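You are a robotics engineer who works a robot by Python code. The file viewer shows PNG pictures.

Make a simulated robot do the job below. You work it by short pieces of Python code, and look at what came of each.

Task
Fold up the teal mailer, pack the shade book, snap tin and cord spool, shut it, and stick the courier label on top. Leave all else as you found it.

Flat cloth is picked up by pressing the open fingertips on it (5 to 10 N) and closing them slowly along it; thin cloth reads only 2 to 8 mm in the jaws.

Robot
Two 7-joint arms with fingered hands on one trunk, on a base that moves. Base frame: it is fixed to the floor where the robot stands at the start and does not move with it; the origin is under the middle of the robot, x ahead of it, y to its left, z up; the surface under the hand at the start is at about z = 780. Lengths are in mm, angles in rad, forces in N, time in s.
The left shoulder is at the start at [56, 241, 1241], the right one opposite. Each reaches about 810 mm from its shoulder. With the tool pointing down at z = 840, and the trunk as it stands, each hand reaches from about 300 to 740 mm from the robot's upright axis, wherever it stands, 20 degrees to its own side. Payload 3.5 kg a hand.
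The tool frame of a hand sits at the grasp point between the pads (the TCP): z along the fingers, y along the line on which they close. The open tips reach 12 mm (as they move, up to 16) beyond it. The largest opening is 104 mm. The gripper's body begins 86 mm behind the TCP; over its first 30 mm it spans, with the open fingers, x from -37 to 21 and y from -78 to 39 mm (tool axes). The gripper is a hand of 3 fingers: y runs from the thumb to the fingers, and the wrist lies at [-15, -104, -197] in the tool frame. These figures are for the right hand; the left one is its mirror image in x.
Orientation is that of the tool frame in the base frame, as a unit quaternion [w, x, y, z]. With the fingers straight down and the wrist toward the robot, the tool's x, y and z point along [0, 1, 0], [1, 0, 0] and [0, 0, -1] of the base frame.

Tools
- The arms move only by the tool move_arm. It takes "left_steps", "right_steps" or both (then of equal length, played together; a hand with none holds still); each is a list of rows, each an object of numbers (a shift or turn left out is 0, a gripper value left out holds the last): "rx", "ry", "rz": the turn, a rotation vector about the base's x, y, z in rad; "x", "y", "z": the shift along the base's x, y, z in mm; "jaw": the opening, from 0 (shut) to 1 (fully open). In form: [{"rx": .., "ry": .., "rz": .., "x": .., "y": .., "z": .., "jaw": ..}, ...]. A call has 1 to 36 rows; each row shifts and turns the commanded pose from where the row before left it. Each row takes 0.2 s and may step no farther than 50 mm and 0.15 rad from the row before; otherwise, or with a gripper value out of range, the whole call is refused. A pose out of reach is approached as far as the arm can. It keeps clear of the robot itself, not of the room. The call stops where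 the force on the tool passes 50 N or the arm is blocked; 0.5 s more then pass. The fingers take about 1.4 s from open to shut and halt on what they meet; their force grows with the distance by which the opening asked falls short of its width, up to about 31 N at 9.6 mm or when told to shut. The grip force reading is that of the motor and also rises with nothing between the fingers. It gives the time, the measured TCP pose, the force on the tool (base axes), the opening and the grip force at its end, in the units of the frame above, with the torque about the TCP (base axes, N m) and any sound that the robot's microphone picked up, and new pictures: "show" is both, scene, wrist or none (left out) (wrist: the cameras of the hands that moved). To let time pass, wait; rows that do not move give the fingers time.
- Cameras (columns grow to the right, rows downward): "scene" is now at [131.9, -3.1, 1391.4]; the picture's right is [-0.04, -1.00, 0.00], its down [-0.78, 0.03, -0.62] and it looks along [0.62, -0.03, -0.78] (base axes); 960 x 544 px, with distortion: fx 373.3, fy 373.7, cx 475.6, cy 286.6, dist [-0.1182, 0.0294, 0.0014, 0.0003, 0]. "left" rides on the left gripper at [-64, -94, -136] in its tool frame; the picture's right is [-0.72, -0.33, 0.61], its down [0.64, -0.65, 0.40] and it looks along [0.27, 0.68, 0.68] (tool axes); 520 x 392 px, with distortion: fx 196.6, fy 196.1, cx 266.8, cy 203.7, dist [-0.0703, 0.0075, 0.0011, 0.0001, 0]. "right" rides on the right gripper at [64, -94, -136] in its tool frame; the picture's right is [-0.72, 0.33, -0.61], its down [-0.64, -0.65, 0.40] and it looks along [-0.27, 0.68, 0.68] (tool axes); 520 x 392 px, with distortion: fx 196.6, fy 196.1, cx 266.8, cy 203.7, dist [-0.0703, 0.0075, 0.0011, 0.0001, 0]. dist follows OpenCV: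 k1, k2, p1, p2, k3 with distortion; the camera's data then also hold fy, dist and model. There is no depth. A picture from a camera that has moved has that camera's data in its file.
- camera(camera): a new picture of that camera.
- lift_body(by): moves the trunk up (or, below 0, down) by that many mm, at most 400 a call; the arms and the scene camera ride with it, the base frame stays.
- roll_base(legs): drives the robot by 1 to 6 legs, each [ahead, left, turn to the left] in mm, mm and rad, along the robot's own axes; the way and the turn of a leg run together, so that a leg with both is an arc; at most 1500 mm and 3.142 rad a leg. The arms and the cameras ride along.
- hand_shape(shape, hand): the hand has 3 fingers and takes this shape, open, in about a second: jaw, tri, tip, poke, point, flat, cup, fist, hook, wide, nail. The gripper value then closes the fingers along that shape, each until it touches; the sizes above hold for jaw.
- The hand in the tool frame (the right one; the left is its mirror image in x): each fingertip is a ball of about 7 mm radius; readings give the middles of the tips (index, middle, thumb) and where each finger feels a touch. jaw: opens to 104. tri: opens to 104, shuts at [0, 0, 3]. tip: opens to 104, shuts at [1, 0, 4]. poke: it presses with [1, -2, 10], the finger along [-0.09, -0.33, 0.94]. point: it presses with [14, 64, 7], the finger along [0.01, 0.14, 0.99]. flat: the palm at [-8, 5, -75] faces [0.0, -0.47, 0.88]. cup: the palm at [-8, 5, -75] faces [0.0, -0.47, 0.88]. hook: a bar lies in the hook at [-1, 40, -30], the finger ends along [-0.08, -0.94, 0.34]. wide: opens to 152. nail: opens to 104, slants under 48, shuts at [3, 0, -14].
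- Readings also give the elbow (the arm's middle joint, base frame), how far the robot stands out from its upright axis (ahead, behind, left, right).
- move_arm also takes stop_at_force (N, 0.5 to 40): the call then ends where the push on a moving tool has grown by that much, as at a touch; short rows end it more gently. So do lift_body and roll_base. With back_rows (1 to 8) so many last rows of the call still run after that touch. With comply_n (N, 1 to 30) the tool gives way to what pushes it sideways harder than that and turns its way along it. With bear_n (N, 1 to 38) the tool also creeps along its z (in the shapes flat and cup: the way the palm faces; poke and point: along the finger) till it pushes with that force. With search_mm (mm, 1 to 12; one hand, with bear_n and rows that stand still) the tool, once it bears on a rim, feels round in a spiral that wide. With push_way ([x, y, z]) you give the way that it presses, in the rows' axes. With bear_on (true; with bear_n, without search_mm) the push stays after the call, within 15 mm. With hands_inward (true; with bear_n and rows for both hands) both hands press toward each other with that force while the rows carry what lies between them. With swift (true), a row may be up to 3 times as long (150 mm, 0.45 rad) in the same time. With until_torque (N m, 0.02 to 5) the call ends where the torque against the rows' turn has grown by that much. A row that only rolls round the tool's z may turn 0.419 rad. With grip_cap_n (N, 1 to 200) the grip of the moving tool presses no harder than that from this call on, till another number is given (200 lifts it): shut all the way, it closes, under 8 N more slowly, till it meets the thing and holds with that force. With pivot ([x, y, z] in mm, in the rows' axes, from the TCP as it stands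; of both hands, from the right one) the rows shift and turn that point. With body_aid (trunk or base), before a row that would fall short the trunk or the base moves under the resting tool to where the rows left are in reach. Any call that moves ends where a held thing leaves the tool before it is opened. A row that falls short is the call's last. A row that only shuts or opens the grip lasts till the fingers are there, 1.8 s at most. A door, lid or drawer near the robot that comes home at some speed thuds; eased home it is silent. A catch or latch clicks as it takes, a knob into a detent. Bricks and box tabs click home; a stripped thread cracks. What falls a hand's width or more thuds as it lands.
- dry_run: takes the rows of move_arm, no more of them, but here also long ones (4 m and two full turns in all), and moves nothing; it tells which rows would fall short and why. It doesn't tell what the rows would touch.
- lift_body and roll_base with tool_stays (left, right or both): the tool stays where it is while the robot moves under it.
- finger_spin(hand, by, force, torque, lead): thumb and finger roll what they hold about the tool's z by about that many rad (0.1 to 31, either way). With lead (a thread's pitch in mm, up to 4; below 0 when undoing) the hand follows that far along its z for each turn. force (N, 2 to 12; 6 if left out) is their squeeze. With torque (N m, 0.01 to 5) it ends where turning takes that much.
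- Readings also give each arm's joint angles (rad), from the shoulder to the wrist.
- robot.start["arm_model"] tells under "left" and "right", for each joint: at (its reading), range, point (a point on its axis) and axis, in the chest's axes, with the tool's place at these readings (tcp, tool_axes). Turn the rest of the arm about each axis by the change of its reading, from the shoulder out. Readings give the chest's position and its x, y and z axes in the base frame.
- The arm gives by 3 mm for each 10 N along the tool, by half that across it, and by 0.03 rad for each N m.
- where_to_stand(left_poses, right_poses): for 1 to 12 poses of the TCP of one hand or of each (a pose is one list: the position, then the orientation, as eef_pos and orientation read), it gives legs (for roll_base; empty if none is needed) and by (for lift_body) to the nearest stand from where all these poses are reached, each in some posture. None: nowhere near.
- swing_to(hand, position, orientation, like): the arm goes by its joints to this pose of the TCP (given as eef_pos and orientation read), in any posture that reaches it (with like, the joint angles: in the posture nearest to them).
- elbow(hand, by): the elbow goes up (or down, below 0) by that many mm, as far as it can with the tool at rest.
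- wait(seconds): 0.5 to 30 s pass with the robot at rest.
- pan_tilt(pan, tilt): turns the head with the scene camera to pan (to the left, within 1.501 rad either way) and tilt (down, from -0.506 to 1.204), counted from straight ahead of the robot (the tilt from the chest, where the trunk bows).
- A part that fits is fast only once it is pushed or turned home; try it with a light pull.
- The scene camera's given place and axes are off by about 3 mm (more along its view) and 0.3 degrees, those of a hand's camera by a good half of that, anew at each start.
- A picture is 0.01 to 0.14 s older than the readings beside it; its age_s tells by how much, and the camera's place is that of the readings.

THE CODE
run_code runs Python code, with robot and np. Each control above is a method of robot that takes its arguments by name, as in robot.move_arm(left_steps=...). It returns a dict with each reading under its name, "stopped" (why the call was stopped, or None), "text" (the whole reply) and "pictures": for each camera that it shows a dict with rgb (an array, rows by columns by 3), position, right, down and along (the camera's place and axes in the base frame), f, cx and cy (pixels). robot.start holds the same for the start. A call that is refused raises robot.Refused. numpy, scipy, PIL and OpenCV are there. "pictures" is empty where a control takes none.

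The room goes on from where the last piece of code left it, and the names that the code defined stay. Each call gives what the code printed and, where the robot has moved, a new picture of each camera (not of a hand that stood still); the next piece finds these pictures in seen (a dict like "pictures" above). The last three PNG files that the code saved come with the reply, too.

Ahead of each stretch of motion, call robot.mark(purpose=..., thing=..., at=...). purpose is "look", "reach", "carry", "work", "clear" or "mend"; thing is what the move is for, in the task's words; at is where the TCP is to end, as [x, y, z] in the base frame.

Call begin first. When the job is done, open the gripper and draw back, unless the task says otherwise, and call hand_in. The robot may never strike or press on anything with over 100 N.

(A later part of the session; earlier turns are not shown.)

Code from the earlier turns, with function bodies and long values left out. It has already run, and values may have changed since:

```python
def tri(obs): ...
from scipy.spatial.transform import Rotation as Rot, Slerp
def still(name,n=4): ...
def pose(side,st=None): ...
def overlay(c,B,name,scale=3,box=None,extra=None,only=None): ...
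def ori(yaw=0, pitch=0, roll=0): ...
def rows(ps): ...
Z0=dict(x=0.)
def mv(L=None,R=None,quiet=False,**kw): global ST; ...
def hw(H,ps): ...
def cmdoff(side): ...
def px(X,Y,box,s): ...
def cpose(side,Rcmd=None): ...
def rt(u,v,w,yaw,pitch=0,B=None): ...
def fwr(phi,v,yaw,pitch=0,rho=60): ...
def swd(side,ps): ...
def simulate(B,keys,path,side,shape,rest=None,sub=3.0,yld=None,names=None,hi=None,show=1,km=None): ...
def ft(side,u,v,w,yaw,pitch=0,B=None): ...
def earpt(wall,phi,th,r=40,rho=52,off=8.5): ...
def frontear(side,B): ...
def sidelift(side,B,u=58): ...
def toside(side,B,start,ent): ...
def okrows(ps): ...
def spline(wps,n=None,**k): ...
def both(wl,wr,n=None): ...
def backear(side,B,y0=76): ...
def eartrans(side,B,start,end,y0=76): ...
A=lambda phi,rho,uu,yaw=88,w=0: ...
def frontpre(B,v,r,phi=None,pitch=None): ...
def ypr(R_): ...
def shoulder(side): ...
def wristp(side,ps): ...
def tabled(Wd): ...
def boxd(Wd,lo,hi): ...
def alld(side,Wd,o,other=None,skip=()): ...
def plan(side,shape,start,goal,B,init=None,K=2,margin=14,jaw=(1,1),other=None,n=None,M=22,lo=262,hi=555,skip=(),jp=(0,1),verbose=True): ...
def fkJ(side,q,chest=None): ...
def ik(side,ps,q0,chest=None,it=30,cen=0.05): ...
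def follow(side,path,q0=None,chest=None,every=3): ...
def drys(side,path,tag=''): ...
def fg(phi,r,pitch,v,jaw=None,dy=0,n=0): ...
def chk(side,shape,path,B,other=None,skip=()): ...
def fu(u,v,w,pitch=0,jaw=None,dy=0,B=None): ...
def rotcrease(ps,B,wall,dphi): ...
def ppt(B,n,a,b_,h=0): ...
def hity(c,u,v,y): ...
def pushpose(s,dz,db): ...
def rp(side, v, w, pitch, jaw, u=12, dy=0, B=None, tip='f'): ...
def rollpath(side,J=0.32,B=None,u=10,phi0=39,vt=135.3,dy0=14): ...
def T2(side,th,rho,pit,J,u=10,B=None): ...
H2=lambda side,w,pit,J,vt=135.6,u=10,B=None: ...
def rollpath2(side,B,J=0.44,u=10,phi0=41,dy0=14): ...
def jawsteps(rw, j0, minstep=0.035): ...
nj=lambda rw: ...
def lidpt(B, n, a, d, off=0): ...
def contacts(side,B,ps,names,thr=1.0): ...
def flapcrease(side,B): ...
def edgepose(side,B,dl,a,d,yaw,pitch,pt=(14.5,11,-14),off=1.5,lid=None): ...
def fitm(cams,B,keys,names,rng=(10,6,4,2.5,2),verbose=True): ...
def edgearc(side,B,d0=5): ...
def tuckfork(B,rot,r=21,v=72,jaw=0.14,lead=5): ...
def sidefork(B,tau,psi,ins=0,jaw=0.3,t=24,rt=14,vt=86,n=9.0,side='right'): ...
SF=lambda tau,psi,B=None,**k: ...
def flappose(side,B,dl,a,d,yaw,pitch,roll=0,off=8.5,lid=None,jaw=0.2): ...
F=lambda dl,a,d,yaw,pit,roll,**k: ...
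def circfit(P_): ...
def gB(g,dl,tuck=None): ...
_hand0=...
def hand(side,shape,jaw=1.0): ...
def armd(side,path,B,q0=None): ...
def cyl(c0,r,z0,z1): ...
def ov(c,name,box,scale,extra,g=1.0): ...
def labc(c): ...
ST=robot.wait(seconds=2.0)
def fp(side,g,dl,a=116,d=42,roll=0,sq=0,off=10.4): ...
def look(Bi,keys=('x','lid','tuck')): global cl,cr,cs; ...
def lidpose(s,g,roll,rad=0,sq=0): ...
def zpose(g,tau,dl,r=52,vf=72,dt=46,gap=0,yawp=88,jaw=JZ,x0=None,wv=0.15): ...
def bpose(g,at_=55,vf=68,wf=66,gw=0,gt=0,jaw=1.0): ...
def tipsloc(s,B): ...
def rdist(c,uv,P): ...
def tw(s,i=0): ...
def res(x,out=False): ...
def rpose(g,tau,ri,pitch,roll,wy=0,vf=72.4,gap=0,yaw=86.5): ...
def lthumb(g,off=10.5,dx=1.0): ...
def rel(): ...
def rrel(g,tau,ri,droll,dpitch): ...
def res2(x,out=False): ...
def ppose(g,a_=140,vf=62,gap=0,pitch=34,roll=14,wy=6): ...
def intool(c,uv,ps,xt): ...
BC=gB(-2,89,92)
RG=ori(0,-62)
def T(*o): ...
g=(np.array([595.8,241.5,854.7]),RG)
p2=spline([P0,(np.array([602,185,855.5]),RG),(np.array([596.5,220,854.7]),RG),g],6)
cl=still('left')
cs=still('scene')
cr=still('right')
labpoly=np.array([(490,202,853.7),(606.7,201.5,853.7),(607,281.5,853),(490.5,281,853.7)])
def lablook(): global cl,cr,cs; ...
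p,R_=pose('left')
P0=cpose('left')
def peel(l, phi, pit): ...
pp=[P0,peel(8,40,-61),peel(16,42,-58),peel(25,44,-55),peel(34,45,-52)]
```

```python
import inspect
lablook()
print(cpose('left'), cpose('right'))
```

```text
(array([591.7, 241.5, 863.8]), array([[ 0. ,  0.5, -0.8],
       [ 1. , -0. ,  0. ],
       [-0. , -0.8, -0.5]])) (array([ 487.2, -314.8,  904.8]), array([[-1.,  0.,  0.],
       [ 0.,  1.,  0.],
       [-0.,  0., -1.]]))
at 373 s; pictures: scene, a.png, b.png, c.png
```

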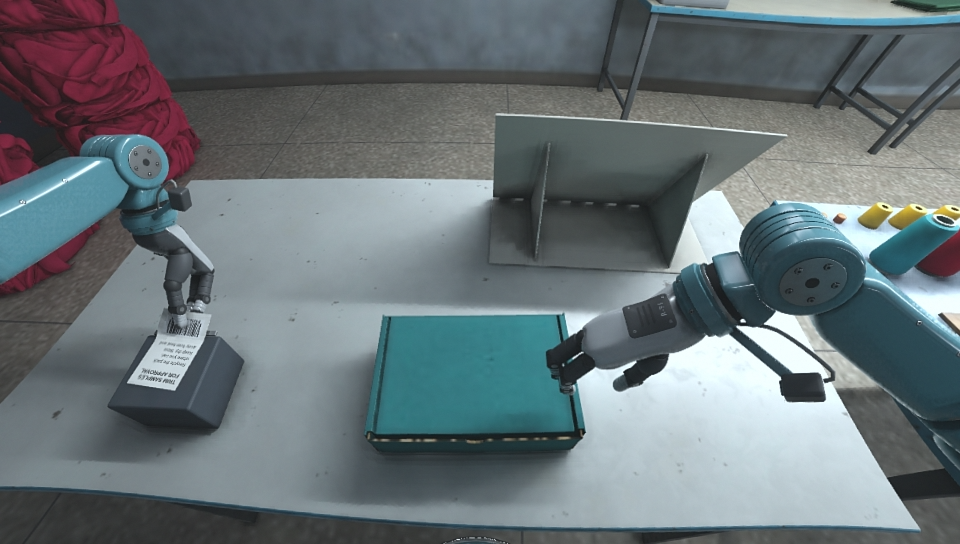

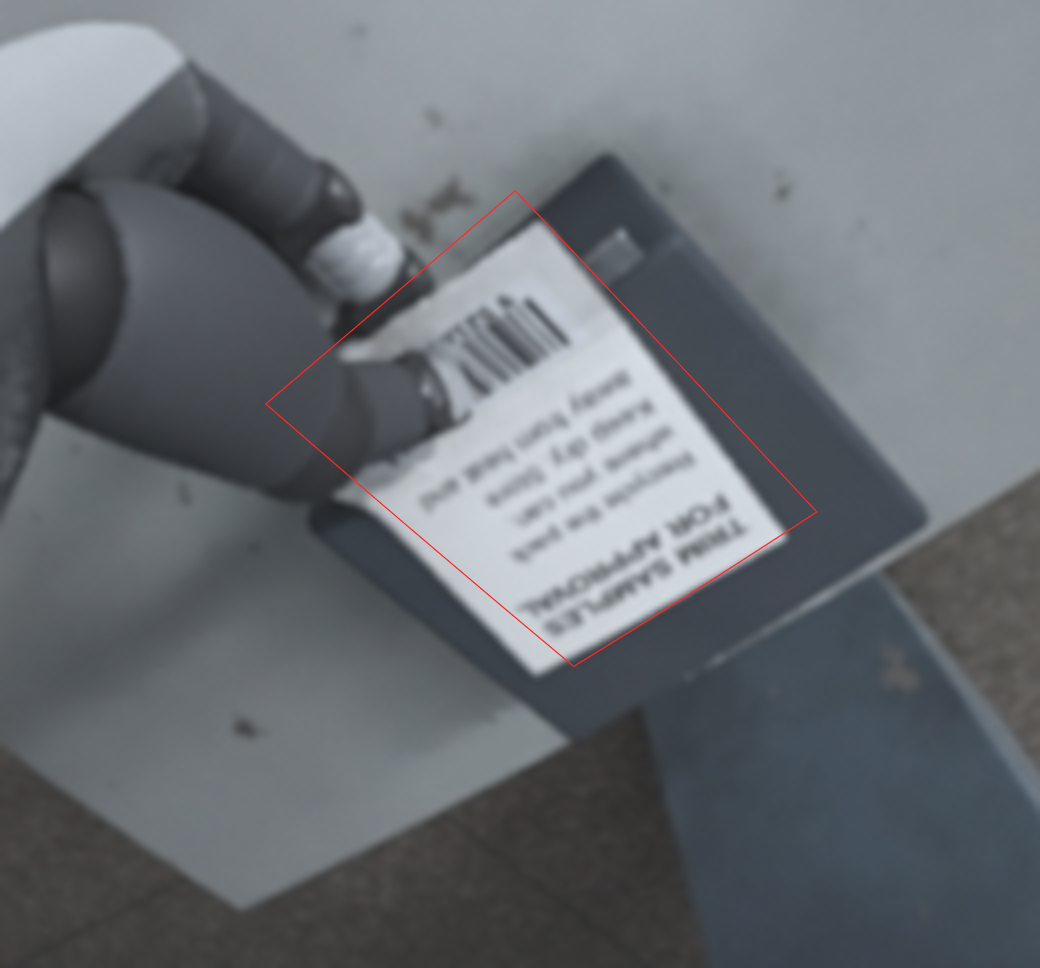

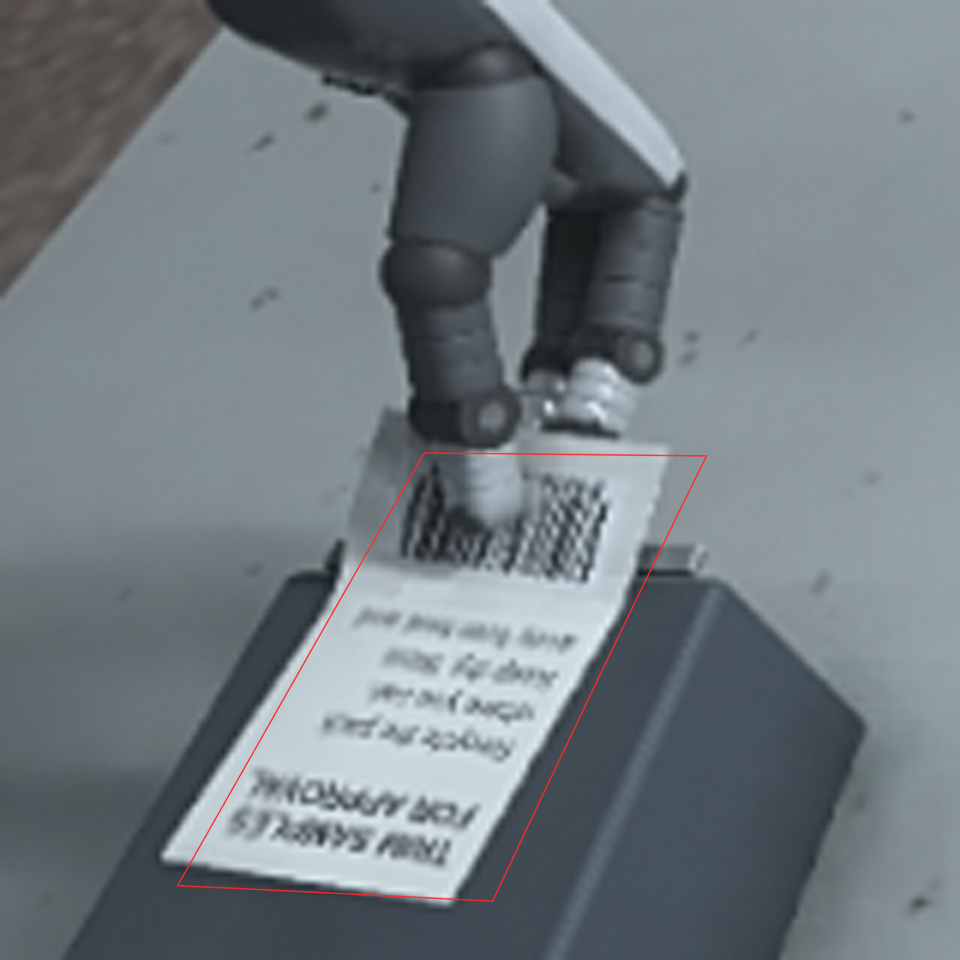

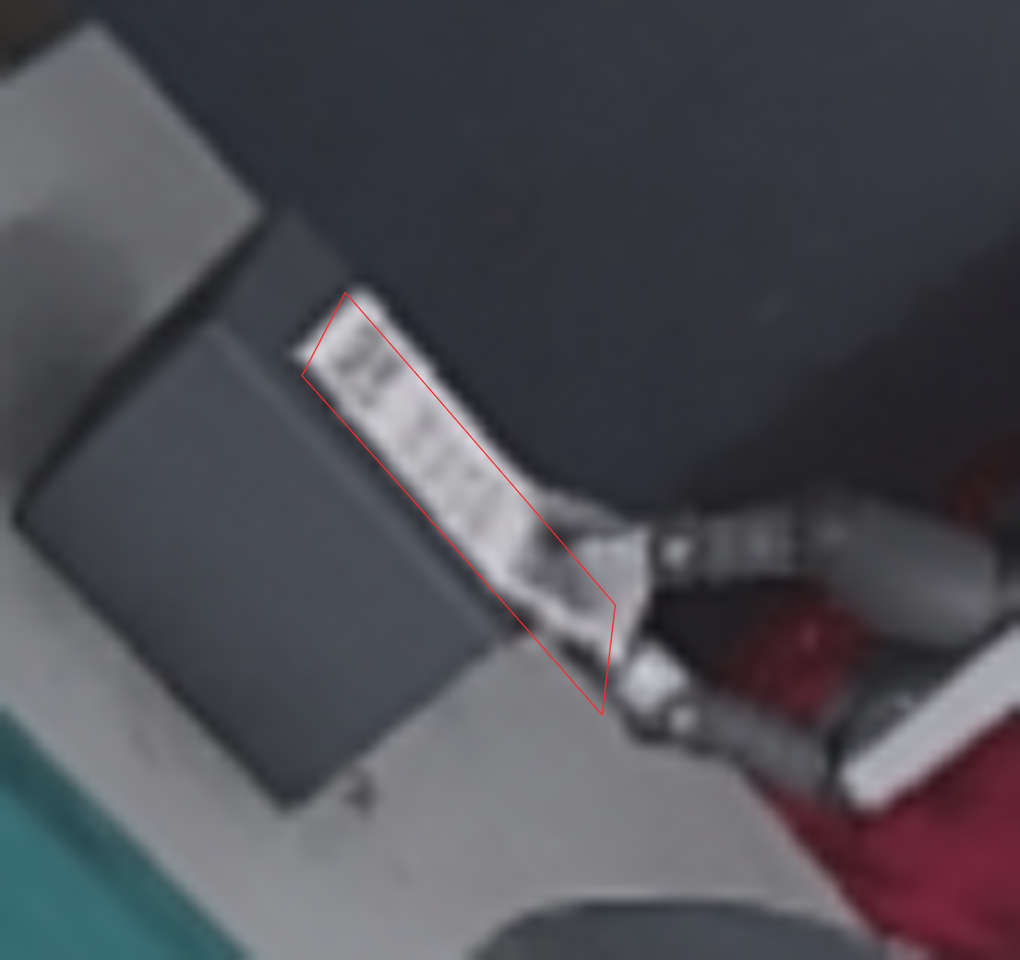

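```python
p0,R0=cpose('left'); print(ypr(R0))
g=(np.array([584.,238.,920.]),ori(0,-58))
path=spline([(p0,R0),g],5)
print([swd('left',p) for p in path])
robot.mark(purpose='carry',thing='courier label',at=[584,238,920])
mv(L=rows(path),stop_at_force=6)
print(ST['left_fingertips'] if 'left_fingertips' in ST else '')
lablook()
```

```text
[ -0.4 -57.6  -0.5]
[518, 516, 512, 509, 506, 505]
t 375.6 stopped: None
left [583.3 237.7 919.9] z-axis [-0.85, -0.0, -0.52] y-axis [0.52, 0.01, -0.85] F [0.2, -0.3, 0.1] M [0.0, -0.02, 0.01] w 0.0 g 11.9 q [1.62, 0.99, -1.44, 1.25, 1.59, -1.92, 0.28] elbow [419.9, 292.3, 1117.6]
right [ 486.9 -314.9  905.1] z-axis [0.01, 0.04, -1.0] y-axis [0.02, 1.0, 0.04] F [-0.1, 0.6, -0.3] M [0.02, 0.0, 0.02] w 43.8 g 0.1 q [0.82, 0.91, -0.65, 2.38, 1.51, -1.36, -0.38] elbow [368.2, -649.5, 988.5]
  >> left_touch: [[-6.8, 0.4, 1.1], [8.5, -1.8, 3.6], [0.3, -0.9, 2.9]]
  >> left joints allow a turn about the tool's z of: [0.873, -1.396]
[[-5.5, 4.1, 2.7], [9.9, 2.5, 4.4], [-1.5, -5.8, 1.8]]
at 376 s; pictures: scene, left, a.png, b.png, c.png
```

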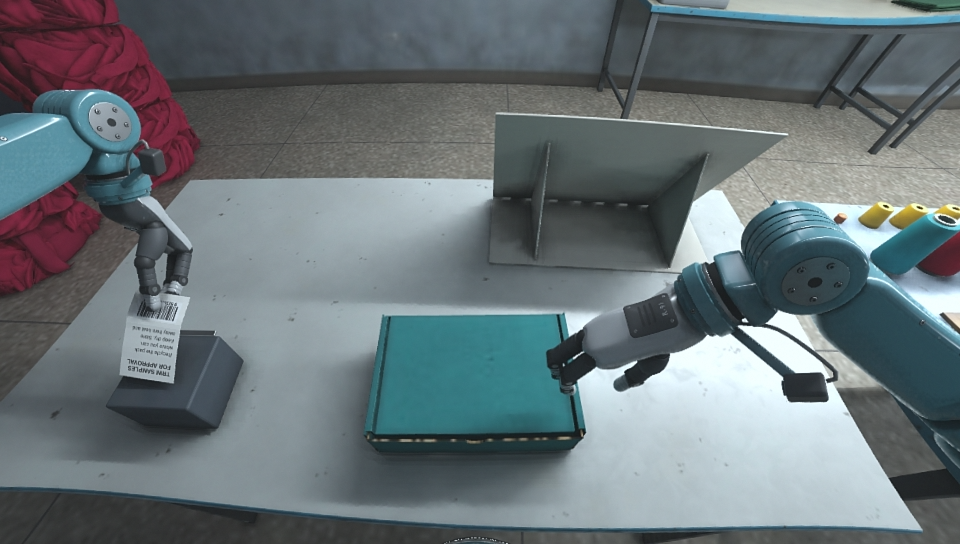

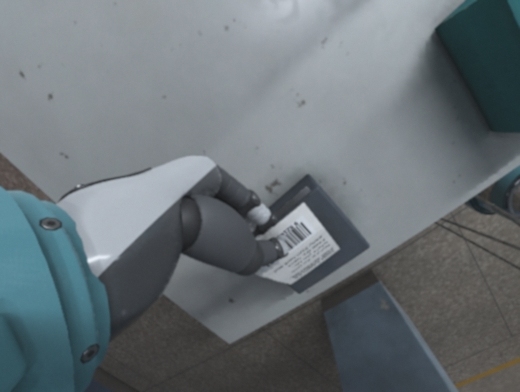

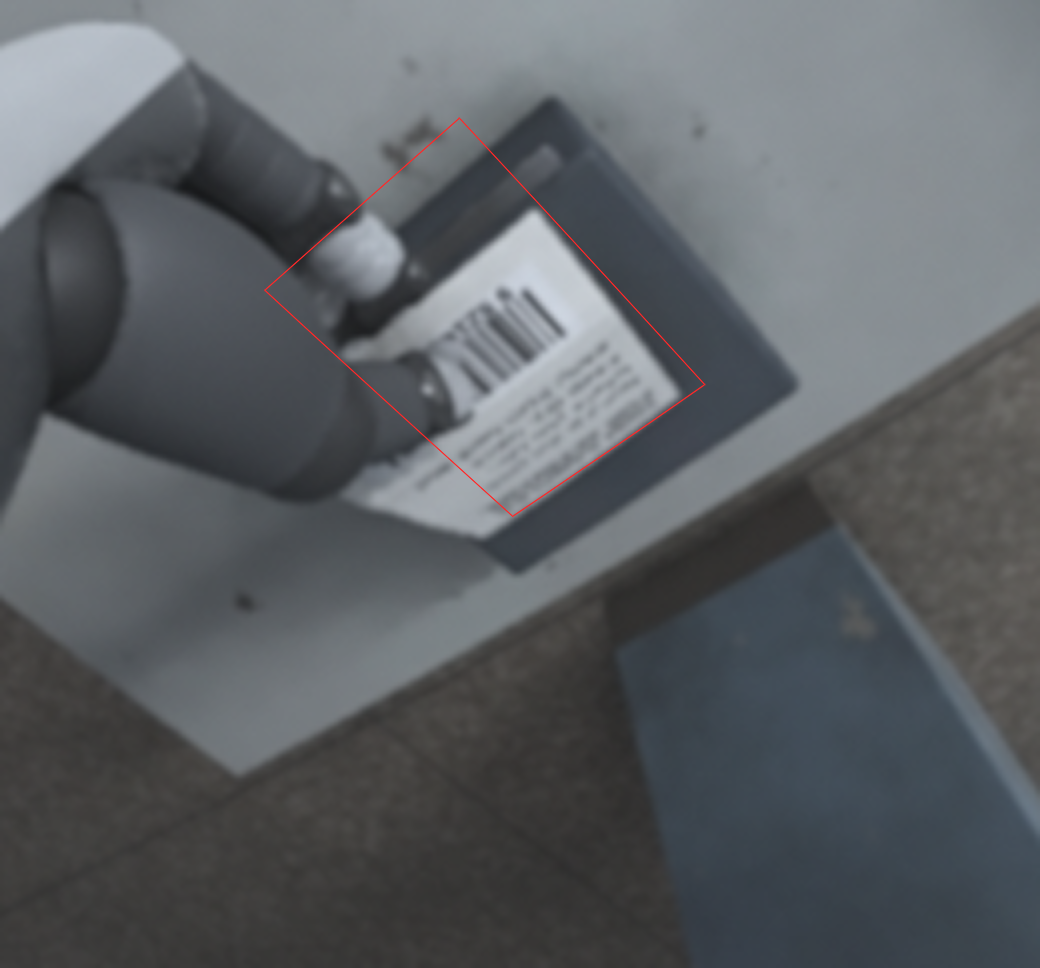

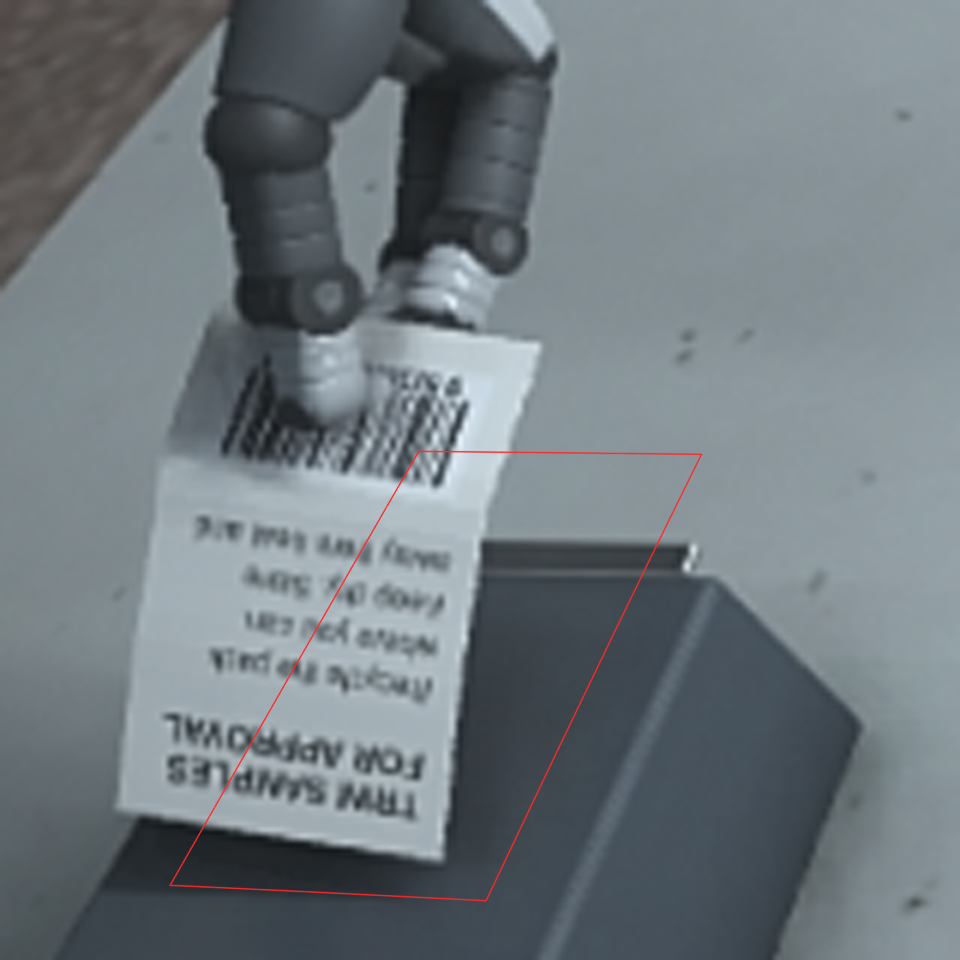

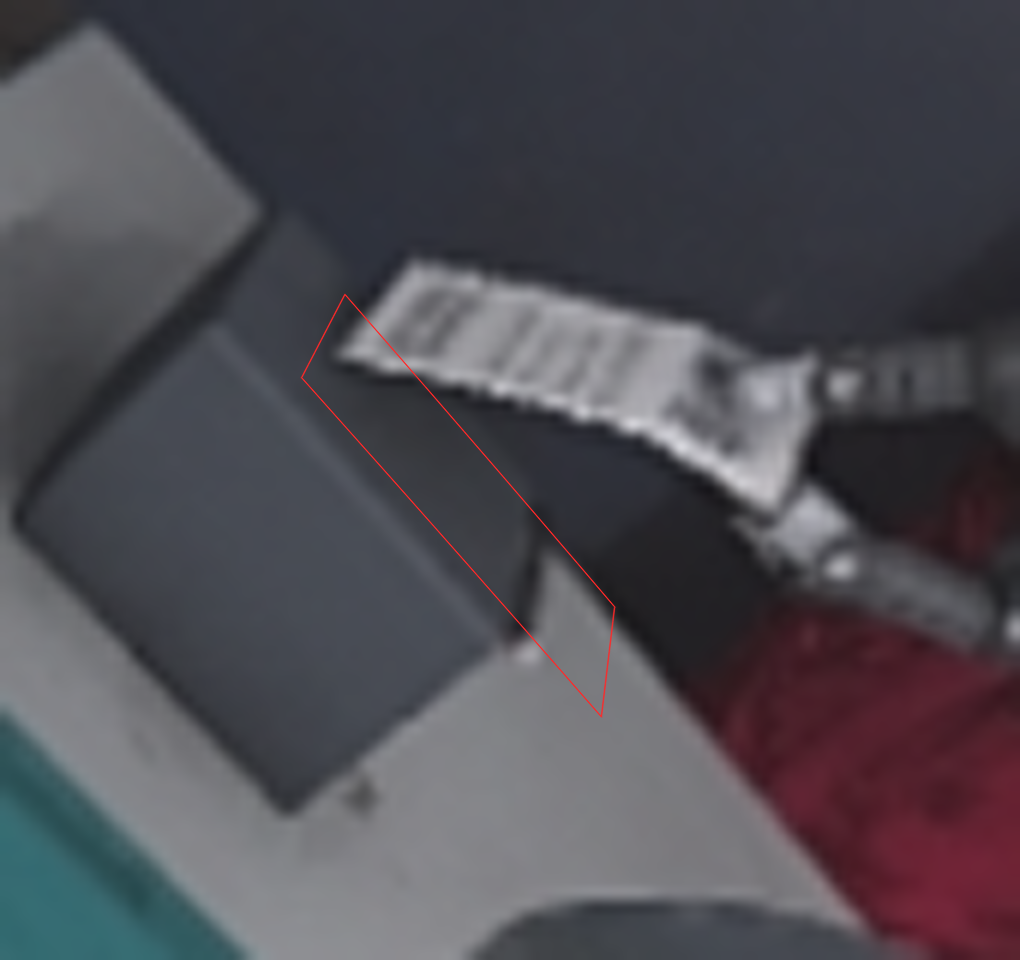

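```python
bA=(170,150,430,392); bB=(100,240,260,400); bC=(280,80,365,160)
def T3(a=None,b=None,c=None):
    o=[]
    if a: o.append((cl,*px(*a,bA,4)))
    if b: o.append((cs,*px(*b,bB,6)))
    if c: o.append((cr,*px(*c,bC,12)))
    return tri(o)
pts=dict(endR=T3((682,397),(443,862),(335,356)),endL=T3((484,540),(118,808),(414,260)),
 hingeR=T3((605,305),(488,512),(640,430)),hingeL=T3((335,495),(160,458),(700,325)),
 tabR=T3((537,208),(543,343),(772,512)),tabL=T3(None,(215,315),(815,355)))
for k,v in pts.items(): print(k,v)
```

```text
endR (array([494.5, 209.5, 860.7]), [1.3338707847784266, 0.9135789549256588, 1.6576875611043842])
endL (array([499.7, 286.2, 870.8]), [1.4898034728670446, 1.058289896498189, 2.3563526689584355])
hingeR (array([557.3, 200.9, 904.1]), [2.9520079584351615, 0.24118676722599514, 2.751724355080998])
hingeL (array([564.3, 281.4, 913.7]), [3.791713618175379, 0.8905560953237313, 4.308488465432769])
tabR (array([592.2, 195.5, 917.5]), [2.5679262689537237, 1.1204955696336334, 2.1950698041164793])
tabL (array([583.3, 259.8, 937.5]), [1.6221387156999403, 1.6221387156999034])
at 376 s; pictures: none, as the robot has not moved
```

```python
p0,R0=cpose('left')
H0=(pts['hingeR'][0]+pts['hingeL'][0])/2; E0=(pts['endR'][0]+pts['endL'][0])/2
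w0=(pts['hingeL'][0]-pts['hingeR'][0]+pts['endL'][0]-pts['endR'][0])/2; print(w0,np.linalg.norm(w0),np.linalg.norm(H0-E0),(H0-E0)@w0/np.linalg.norm(w0))
w0/=np.linalg.norm(w0)
Ht=R0.T@(H0-p0); wt=R0.T@w0; Et=R0.T@(E0-p0); print(Ht,wt,Et)
wg=np.array([-np.sin(np.radians(1)),np.cos(np.radians(1)),0])
ax=np.cross(w0,wg); C=Rot.from_rotvec(ax/np.linalg.norm(ax)*np.arcsin(np.linalg.norm(ax))).as_matrix()
R1=C@R0; print(ypr(R1), R1@Ht, R1@Et)
def Rp(d): return Rot.from_rotvec(-wg*np.radians(d)).as_matrix()@R1
print(ypr(Rp(23)),Rp(23)@Ht)
```

```text
[ 6.1 78.6  9.8] 79.46152979998085 77.2848353541104 3.549185113397513
[ 3.5 -2.4 24.9] [ 1.  -0.1 -0.1] [ 10.2   1.  101.8]
[  5.7 -58.6  -6.8] [-22.6  -0.1 -11.2] [-86.4  -4.7 -54.7]
[  2.6 -35.5  -8.1] [-16.4   0.  -19.2]
at 376 s; pictures: scene
```

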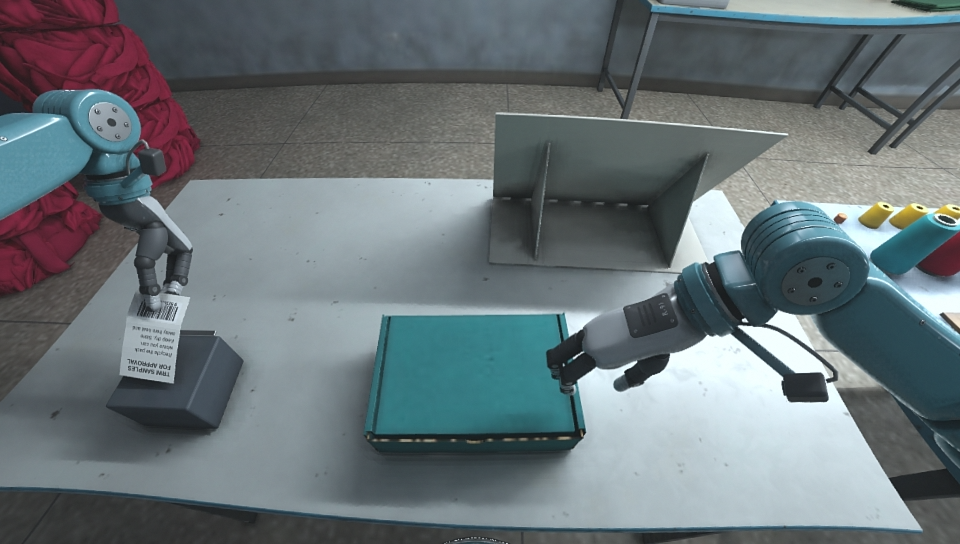

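```python
def lidz(x): return 855+(x-448)*0.041
Rmid=Slerp([0,1],Rot.from_matrix(np.array([R0,R1])))(0.35).as_matrix()
HOV=(np.array([556.,-180.,924.]),R1)
carry=spline([(p0,R0),(np.array([577.,170.,944.]),Rmid),(np.array([560.,-90.,942.]),R1),HOV])
print(len(carry)); oth=hw(hand('right','jaw',0.42),cpose('right'))
carry0=[(p[0],p[1],0.) for p in carry]
chk('left','jaw',carry0,BC,other=oth); armd('left',carry0,BC); q=follow('left',carry)
Eg=np.array([469.5,-181.5,lidz(469.5)+0.5]); ug=np.array([wg[1],-wg[0],0])
def layp(th,dp,lift=0):
    H=Eg+77.3*(ug*np.cos(np.radians(th))+np.array([0,0,np.sin(np.radians(th))]))+[0,0,lift]
    R=Rp(dp); return (H-R@Ht,R,0.)
lay=[layp(34,0),layp(24,6),layp(13,14),layp(3.5,23)]
for p in lay: print(p[0])
chk('left','jaw',lay,BC); follow('left',lay,q0=q,every=1)
for j in (0,0.1,0.2,0.3): chk('left','jaw',[(lay[-1][0],lay[-1][1],j)],BC)
# right hand pressing
for roll in (0,-10,-20,10):
  for x in (490,500,510):
    pr=(np.array([x,-181,lidz(x)+11.5]),ori(89,0,roll),0.42)
    A=hw(hand('right','jaw',0.42),pr); Bh=hw(hand('left','jaw',0.2),lay[-1])
    d=np.linalg.norm(A[:,None,:3]-Bh[None,:,:3],axis=2)-A[:,3][:,None]-Bh[:,3][None]
    print(roll,x,round(d.min()),np.round(pr[1][:,2],2),swd('right',pr))
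print(robot.dry_run(left_steps=rows(carry))['text'][:600])
```

```text
14
obst:43/504 obst:48/497 obst:57/484 obst:59/472 obst:71/462 obst:94/454 outM:106/448 outM:79/445 outM:60/444 outM:49/445 lid:48/449 lid:43/457 lid:35/468 lid:30/474
arm [203, 209, 218, 221, 224, 225, 227, 228, 221, 195, 171, 146, 122, 113]
0 [1.66, 0.99, -1.5, 1.25, 1.62, -1.91, 0.28] err 0 elbow [ 420.  295. 1120.]
3 [1.77, 0.96, -1.59, 1.45, 1.81, -1.86, 0.56] err 0 elbow [ 429.  288. 1138.]
6 [1.8, 0.82, -1.65, 1.59, 1.93, -1.72, 0.84] err 0 elbow [ 459.  258. 1145.]
9 [1.8, 0.6, -1.65, 1.6, 1.99, -1.6, 1.06] err 0 elbow [ 497.  205. 1147.]
12 [1.77, 0.33, -1.65, 1.48, 1.98, -1.51, 1.2] err 0 elbow [ 527.  128. 1138.]
13 [1.76, 0.27, -1.65, 1.44, 1.98, -1.5, 1.21] err 0 elbow [ 530.  112. 1135.]
[ 556.2 -180.3  910.9]
[ 561.4 -180.2  901.4]
[ 564.  -180.2  890.1]
[ 563.1 -180.2  880.3]
lid:17/475 lid:11/461 lid:5/438 lid:1/408
0 [1.73, 0.27, -1.66, 1.44, 1.96, -1.49, 1.2] err 0 elbow [ 530.  112. 1127.]
1 [1.75, 0.29, -1.68, 1.51, 1.87, -1.42, 1.25] err 0 elbow [ 529.  118. 1131.]
2 [1.77, 0.32, -1.71, 1.64, 1.74, -1.33, 1.34] err 0 elbow [ 527.  127. 1137.]
3 [1.8, 0.35, -1.75, 1.79, 1.56, -1.26, 1.49] err 0 elbow [ 525.  135. 1145.]
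lid:1/408
lid:-0/408
lid:-2/408
lid:-5/408
0 490 10 [ 0.  0. -1.] 312
0 500 3 [ 0.  0. -1.] 320
0 510 -3 [ 0.  0. -1.] 329
-10 490 37 [ 0.2 -0.  -1. ] 283
-10 500 28 [ 0.2 -0.  -1. ] 291
-10 510 20 [ 0.2 -0.  -1. ] 299
-20 490 42 [ 0.3 -0.  -0.9] 257
-20 500 34 [ 0.3 -0.  -0.9] 265
-20 510 27 [ 0.3 -0.  -0.9] 273
10 490 -9 [-0.2  0.  -1. ] 342
10 500 -12 [-0.2  0.  -1. ] 351
10 510 -15 [-0.2  0.  -1. ] 360
every row is in reach
left fingertips at the last pose, as now bent (base frame): [[556.0, -187.0, 919.0], [553.0, -171.0, 918.0], [551.0, -181.0, 928.0]]
at 376 s; pictures: scene
```

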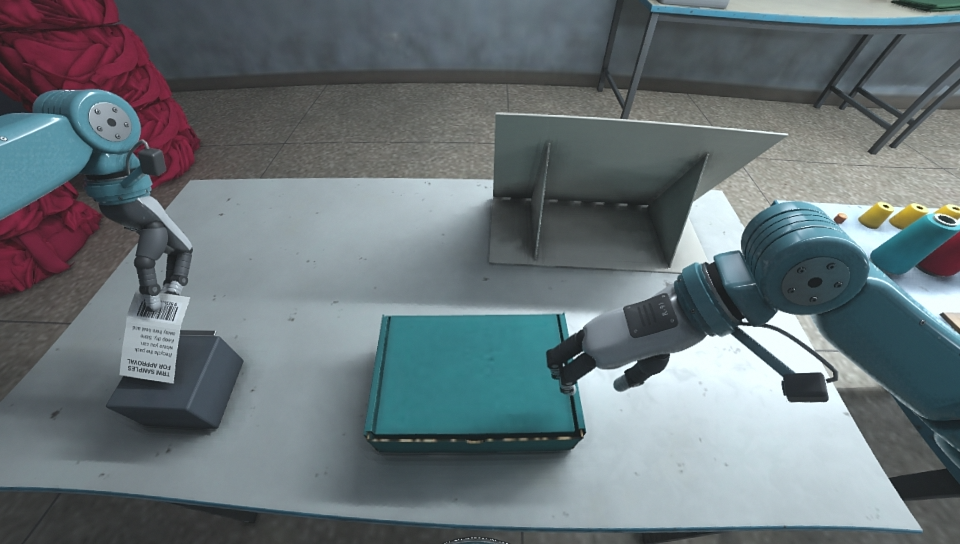

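```python
robot.mark(purpose='carry',thing='courier label',at=[556,-180,924])
mv(L=rows(carry))
def lidlook(n=3):
    global cl,cs,cr
    cl=still('left'); cs=still('scene'); cr=still('right')
    tp=[np.array([x,y,lidz(x)]) for x,y in ((469.5+0.7,-221.2),(585.5+0.7,-219.2),(585.5-0.7,-139.8),(469.5-0.7,-141.8))]
    overlay(cs,None,'a.png',4,(350,260,610,470),extra=[np.array(tp)]); overlay(cl,None,'b.png',4,(190,140,450,392),extra=[np.array(tp)]); overlay(cr,None,'c.png',4,(150,80,410,330),extra=[np.array(tp)])
lidlook()
```

```text
t 378.8 stopped: None
left [ 555.9 -178.5  925.1] z-axis [-0.85, -0.15, -0.51] y-axis [0.52, -0.05, -0.85] F [0.2, 0.5, -0.8] M [0.03, -0.02, 0.0] w 0.5 g 11.8 q [1.66, 0.28, -1.52, 1.44, 1.88, -1.59, 1.24] elbow [526.2, 113.9, 1112.8]
right [ 486.9 -314.8  905. ] z-axis [0.01, 0.04, -1.0] y-axis [0.02, 1.0, 0.04] F [0.1, -0.4, -0.8] M [0.02, 0.02, 0.01] w 43.8 g 0.1 q [0.82, 0.91, -0.65, 2.38, 1.51, -1.36, -0.38] elbow [368.9, -646.6, 989.8]
  >> left_touch: [[-6.8, 1.0, 2.2], [8.9, -2.6, 2.1], [0.4, -2.3, 2.8]]
  >> left joints allow a turn about the tool's z of: [2.269, -1.047]
at 379 s; pictures: scene, left, a.png, b.png, c.png
```

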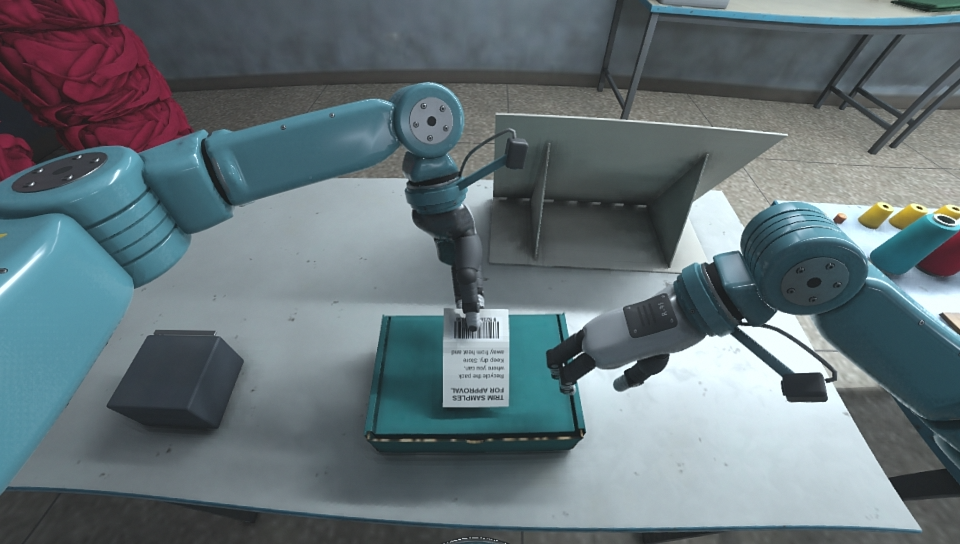

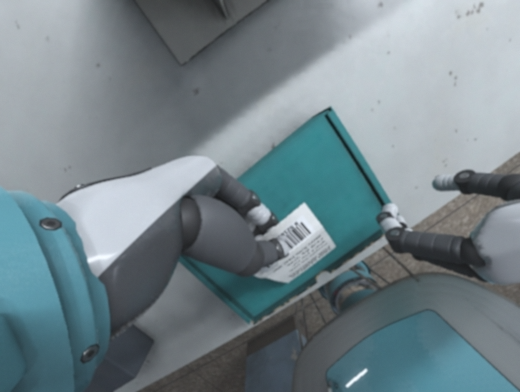

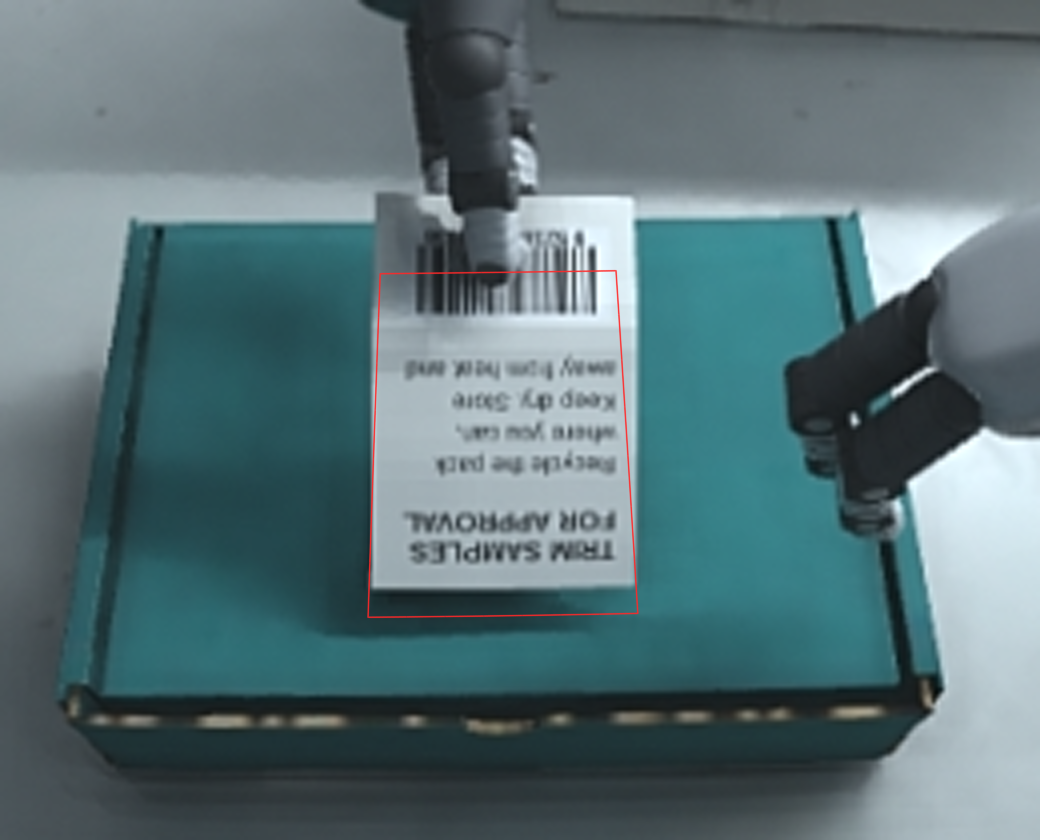

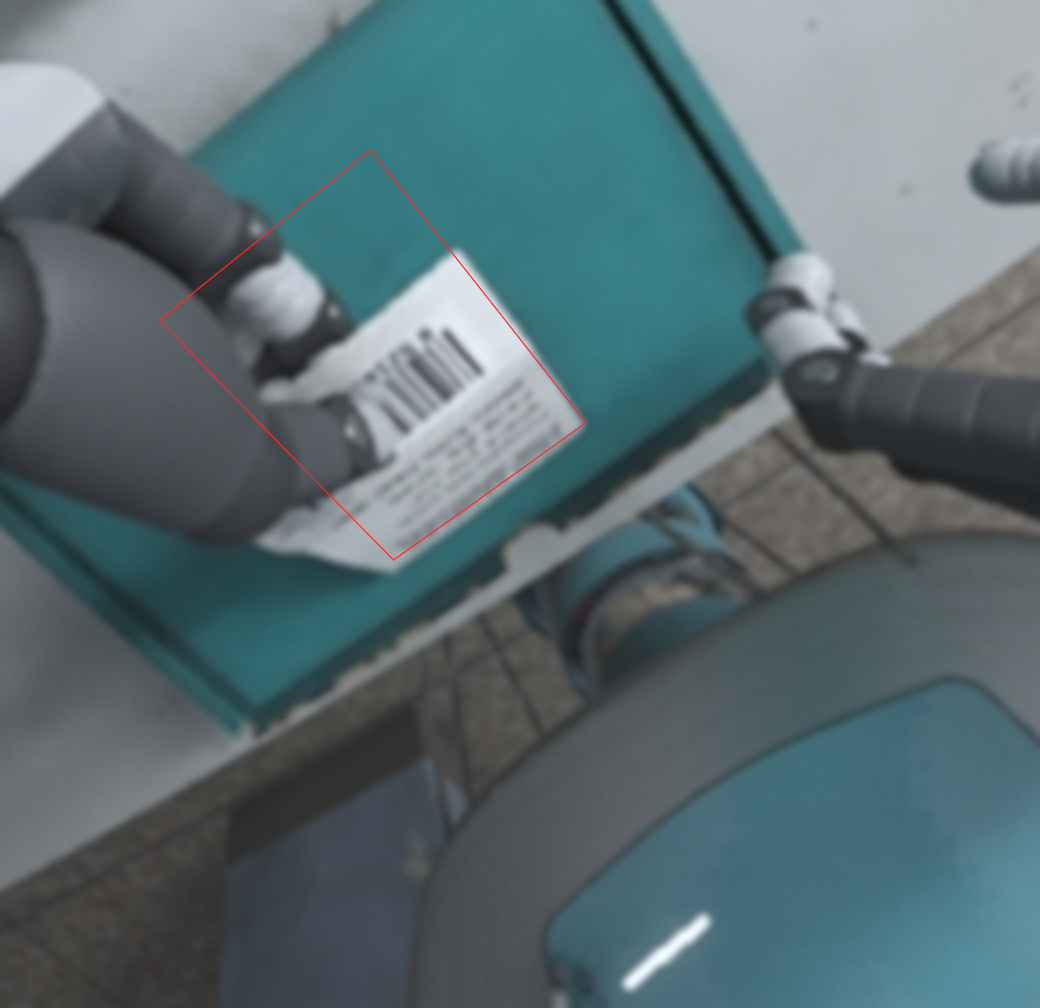

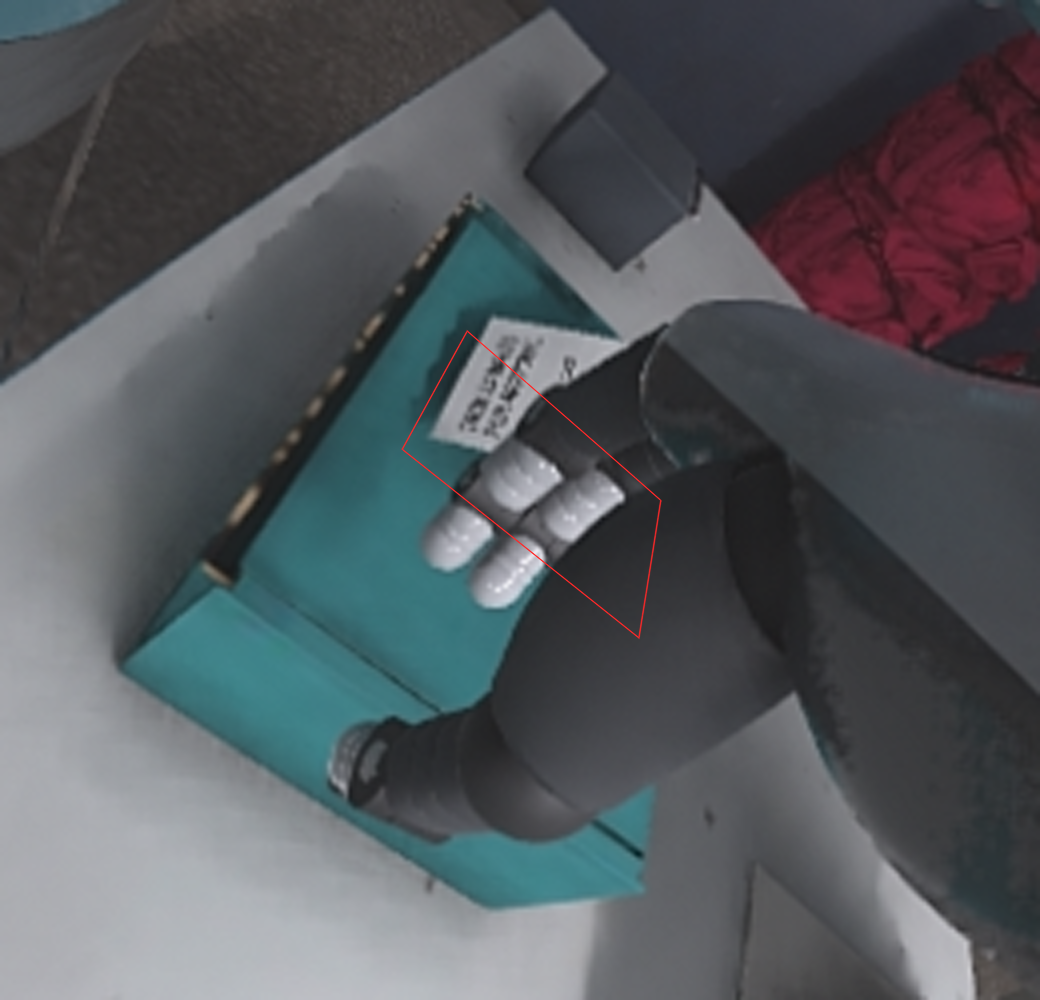

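```python
def T3b(s=None,l=None,r=None):
    o=[]
    if s: o.append((cs,*px(*s,(350,260,610,470),4)))
    if l: o.append((cl,*px(*l,(190,140,450,392),4)))
    if r: o.append((cr,*px(*r,(150,80,410,330),4)))
    return tri(o)
P=dict(endR=T3b((635,586),(584,428),(430,437)),endL=T3b((371,590),(394,574),(491,317)),hingeR=T3b((637,326),(522,340)),hingeL=T3b((372,326),(255,543)),tabR=T3b((635,197),(457,247)))
for k,v in P.items(): print(k,v)
pm,Rm=pose('left',ST); print(pm+Rm@Ht)
# lid corners
for nm,o in dict(fl=dict(s=(107,694),l=(258,708),r=(468,222)),fr=dict(s=(898,684),r=(241,563))).items(): print(nm,T3b(**o))
print(_hand0('left','jaw',0.).round(0)[:40])
```

```text
endR (array([ 474.6, -219.5,  865.9]), [0.4996422866791635, 0.9095143763615567, 1.1217626841472597])
endL (array([ 472. , -143. ,  868.6]), [0.6225776706745452, 0.8363000702333699, 1.0919680344655944])
hingeR (array([ 536.3, -220.1,  909.6]), [0.28560732989876525, 0.28560732989877263])
hingeL (array([ 535.2, -140.8,  913.6]), [3.144450276930595, 3.1444502769306335])
tabR (array([ 570.9, -220.4,  925.5]), [0.005764386253644307, 0.005764386253587961])
[ 533.2 -178.6  913.9]
fl (array([445. , -65.2, 851.4]), [1.8281654424502207, 2.015659179570534, 1.7441202086839835])
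fr (array([ 448. , -295.6,  856. ]), [0.3237056722487478, 0.32370567224866365])
[[ 11.   7.   4.   7.]
 [ 11.   9.  -6.   8.]
 [ 11.  11. -14.   8.]
 [ 12.  20. -16.   9.]
 [ 12.  28. -17.   9.]
 [ 12.  37. -18.  10.]
 [ 13.  35. -25.  10.]
 [ 13.  33. -32.  10.]
 [ 13.  30. -38.  10.]
 [ 13.  28. -45.  10.]
 [ 14.  26. -52.  11.]
 [ 14.  24. -58.  11.]
 [ 14.  22. -65.  11.]
 [ -6.   7.   4.   7.]
 [ -6.   9.  -6.   8.]
 [ -6.  11. -14.   8.]
 [ -7.  18. -17.   9.]
 [ -7.  25. -20.   9.]
 [ -8.  33. -22.  10.]
 [ -8.  30. -29.  10.]
 [ -9.  27. -36.  10.]
 [ -9.  24. -43.  10.]
 [ -9.  22. -49.  10.]
 [-10.  19. -56.  11.]
 [-10.  16. -63.  11.]
 [ -0.  -7.   2.   8.]
 [ -0.  -8.  -5.   8.]
 [ -0. -10. -13.   9.]
 [ -0. -11. -20.  10.]
 [ -0. -16. -26.  10.]
 [ -1. -21. -32.  11.]
 [ -2. -26. -38.  12.]
 [ -2. -30. -43.  13.]
 [ -2. -30. -50.  14.]
 [ -3. -29. -57.  14.]
 [ -3. -28. -64.  15.]
 [ -3. -27. -71.  16.]
 [ -4. -26. -78.  16.]
 [ -4. -25. -85.  17.]
 [ 14.  14. -72.  14.]]
at 379 s; pictures: none, as the robot has not moved
```

```python
Ht=R1.T@np.array([-21.5,-1.,-12.4])
Eg=np.array([471.,-181.,lidz(471)-0.3])
def layp(th,dp,lift=0):
    H=Eg+77.3*(ug*np.cos(np.radians(th))+np.array([0,0,np.sin(np.radians(th))]))+[0,0,lift]
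    R=Rp(dp); return (H-R@Ht,R)
pL,RL=cpose('left',R1); print(pL)
wl=[(pL,R1),layp(34,1),layp(24,8),layp(13,18),layp(3.2,27)]
for p in wl: print(p[0])
layL=spline(wl,9)
pR,RR=cpose('right'); Rr=ori(90,3,-10)
layR=spline([(pR,RR),(pR,RR),(np.array([490.,-245.,901.]),ori(90,3,-6)),(np.array([495.,-183.,878.]),Rr)][1:],7)
layR=[layR[0]]*2+layR
for a,b in zip(layL,layR):
    A=hw(hand('right','jaw',0.42),b); Bh=hw(hand('left','jaw',0.),a)
    d=np.linalg.norm(A[:,None,:3]-Bh[None,:,:3],axis=2)-A[:,3][:,None]-Bh[:,3][None]
    print(np.round(a[0]),np.round(b[0]),round(d.min()),'lowL',round((Bh[:,2]-Bh[:,3]-lidz(Bh[:,0])).min(),1),'lowR',round((A[:,2]-A[:,3]-lidz(A[:,0])).min(),1))
follow('right',layR); armd('right',layR,BC)
print(robot.dry_run(left_steps=rows(layL),right_steps=rows(layR))['text'][:600])
```

```text
[ 555.5 -180.4  924.4]
[ 555.5 -180.4  924.4]
[ 556.4 -178.9  911.6]
[ 561.2 -178.8  902.4]
[ 562.9 -178.8  891.5]
[ 561.7 -178.8  880.8]
[ 556. -180.  924.] [ 487. -315.  905.] 78 lowL 30.9 lowR 37.2
[ 556. -179.  913.] [ 487. -315.  905.] 81 lowL 20.2 lowR 37.2
[ 559. -179.  906.] [ 487. -315.  905.] 84 lowL 15.2 lowR 37.2
[ 561. -179.  903.] [ 487. -303.  905.] 77 lowL 13.7 lowR 37.0
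[ 562. -179.  899.] [ 488. -280.  904.] 64 lowL 11.9 lowR 35.9
[ 563. -179.  895.] [ 489. -258.  902.] 55 lowL 10.5 lowR 34.1
[ 563. -179.  891.] [ 491. -236.  900.] 47 lowL 9.0 lowR 31.4
[ 563. -179.  887.] [ 492. -214.  893.] 38 lowL 7.3 lowR 24.8
[ 562. -179.  883.] [ 494. -193.  883.] 32 lowL 5.6 lowR 15.1
[ 562. -179.  881.] [ 495. -183.  878.] 24 lowL 4.7 lowR 9.6
0 [0.82, 0.91, -0.66, 2.38, 1.51, -1.35, -0.38] err 0 elbow [ 368. -651.  992.]
3 [0.85, 0.89, -0.71, 2.39, 1.47, -1.34, -0.35] err 0 elbow [ 376. -645.  991.]
6 [0.94, 0.67, -0.88, 2.39, 1.21, -1.36, -0.2] err 0 elbow [ 417. -593.  968.]
9 [0.96, 0.51, -1.04, 2.32, 0.98, -1.35, -0.14] err 0 elbow [ 435. -548.  951.]
arm [153, 154, 155, 151, 143, 135, 129, 122, 114, 111]
every row is in reach
left fingertips at the last pose, as now bent (base frame): [[564.0, -185.0, 877.0], [562.0, -168.0, 875.0], [555.0, -179.0, 883.0]]
right fingertips at the last pose, as now bent (base frame): [[490.0, -155.0, 875.0], [507.0, -155.0, 878.0], [496.0, -214.0, 874.0]]
at 379 s; pictures: scene
```

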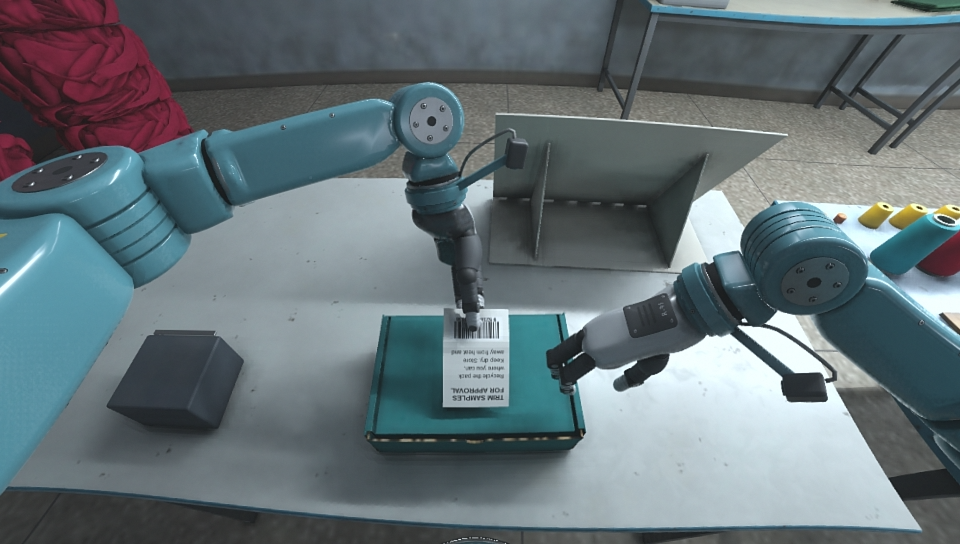

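```python
layR=spline([(pR,RR,0.42),(np.array([490.,-243.,901.]),ori(90,3,-6),0.40),(np.array([495.,-179.5,878.]),Rr,0.38)],7)
layR=[layR[0]]*2+layR
rR=rows([(p[0],p[1]) for p in layR]); 
rR[3]['jaw']=0.38
robot.mark(purpose='carry',thing='courier label',at=[562,-179,881])
mv(L=rows(layL),R=rR)
lidlook()
```

```text
t 381.7 stopped: None
left [ 562.5 -177.3  881.2] z-axis [-0.52, -0.14, -0.84] y-axis [0.85, -0.04, -0.52] F [0.2, 0.0, 0.5] M [0.02, 0.0, 0.01] w 0.1 g 11.8 q [1.7, 0.38, -1.64, 1.86, 1.4, -1.35, 1.54] elbow [519.6, 144.8, 1123.3]
right [ 497.3 -180.7  878.4] z-axis [0.17, 0.05, -0.98] y-axis [-0.01, 1.0, 0.05] F [-1.0, -0.1, 0.4] M [0.0, 0.05, -0.02] w 39.2 g 0.1 q [0.9, 0.47, -0.99, 2.31, 0.96, -1.39, -0.18] elbow [427.8, -536.9, 939.2]
  >> left_touch: [[-5.8, -1.3, 2.6], [8.9, -2.5, 4.8], [0.0, -1.7, 2.9]]
  >> left joints allow a turn about the tool's z of: [2.618, -1.92]
  >> right joints allow a turn about the tool's z of: [0.524, -0.349]
at 382 s; pictures: scene, right, left, a.png, b.png, c.png
```

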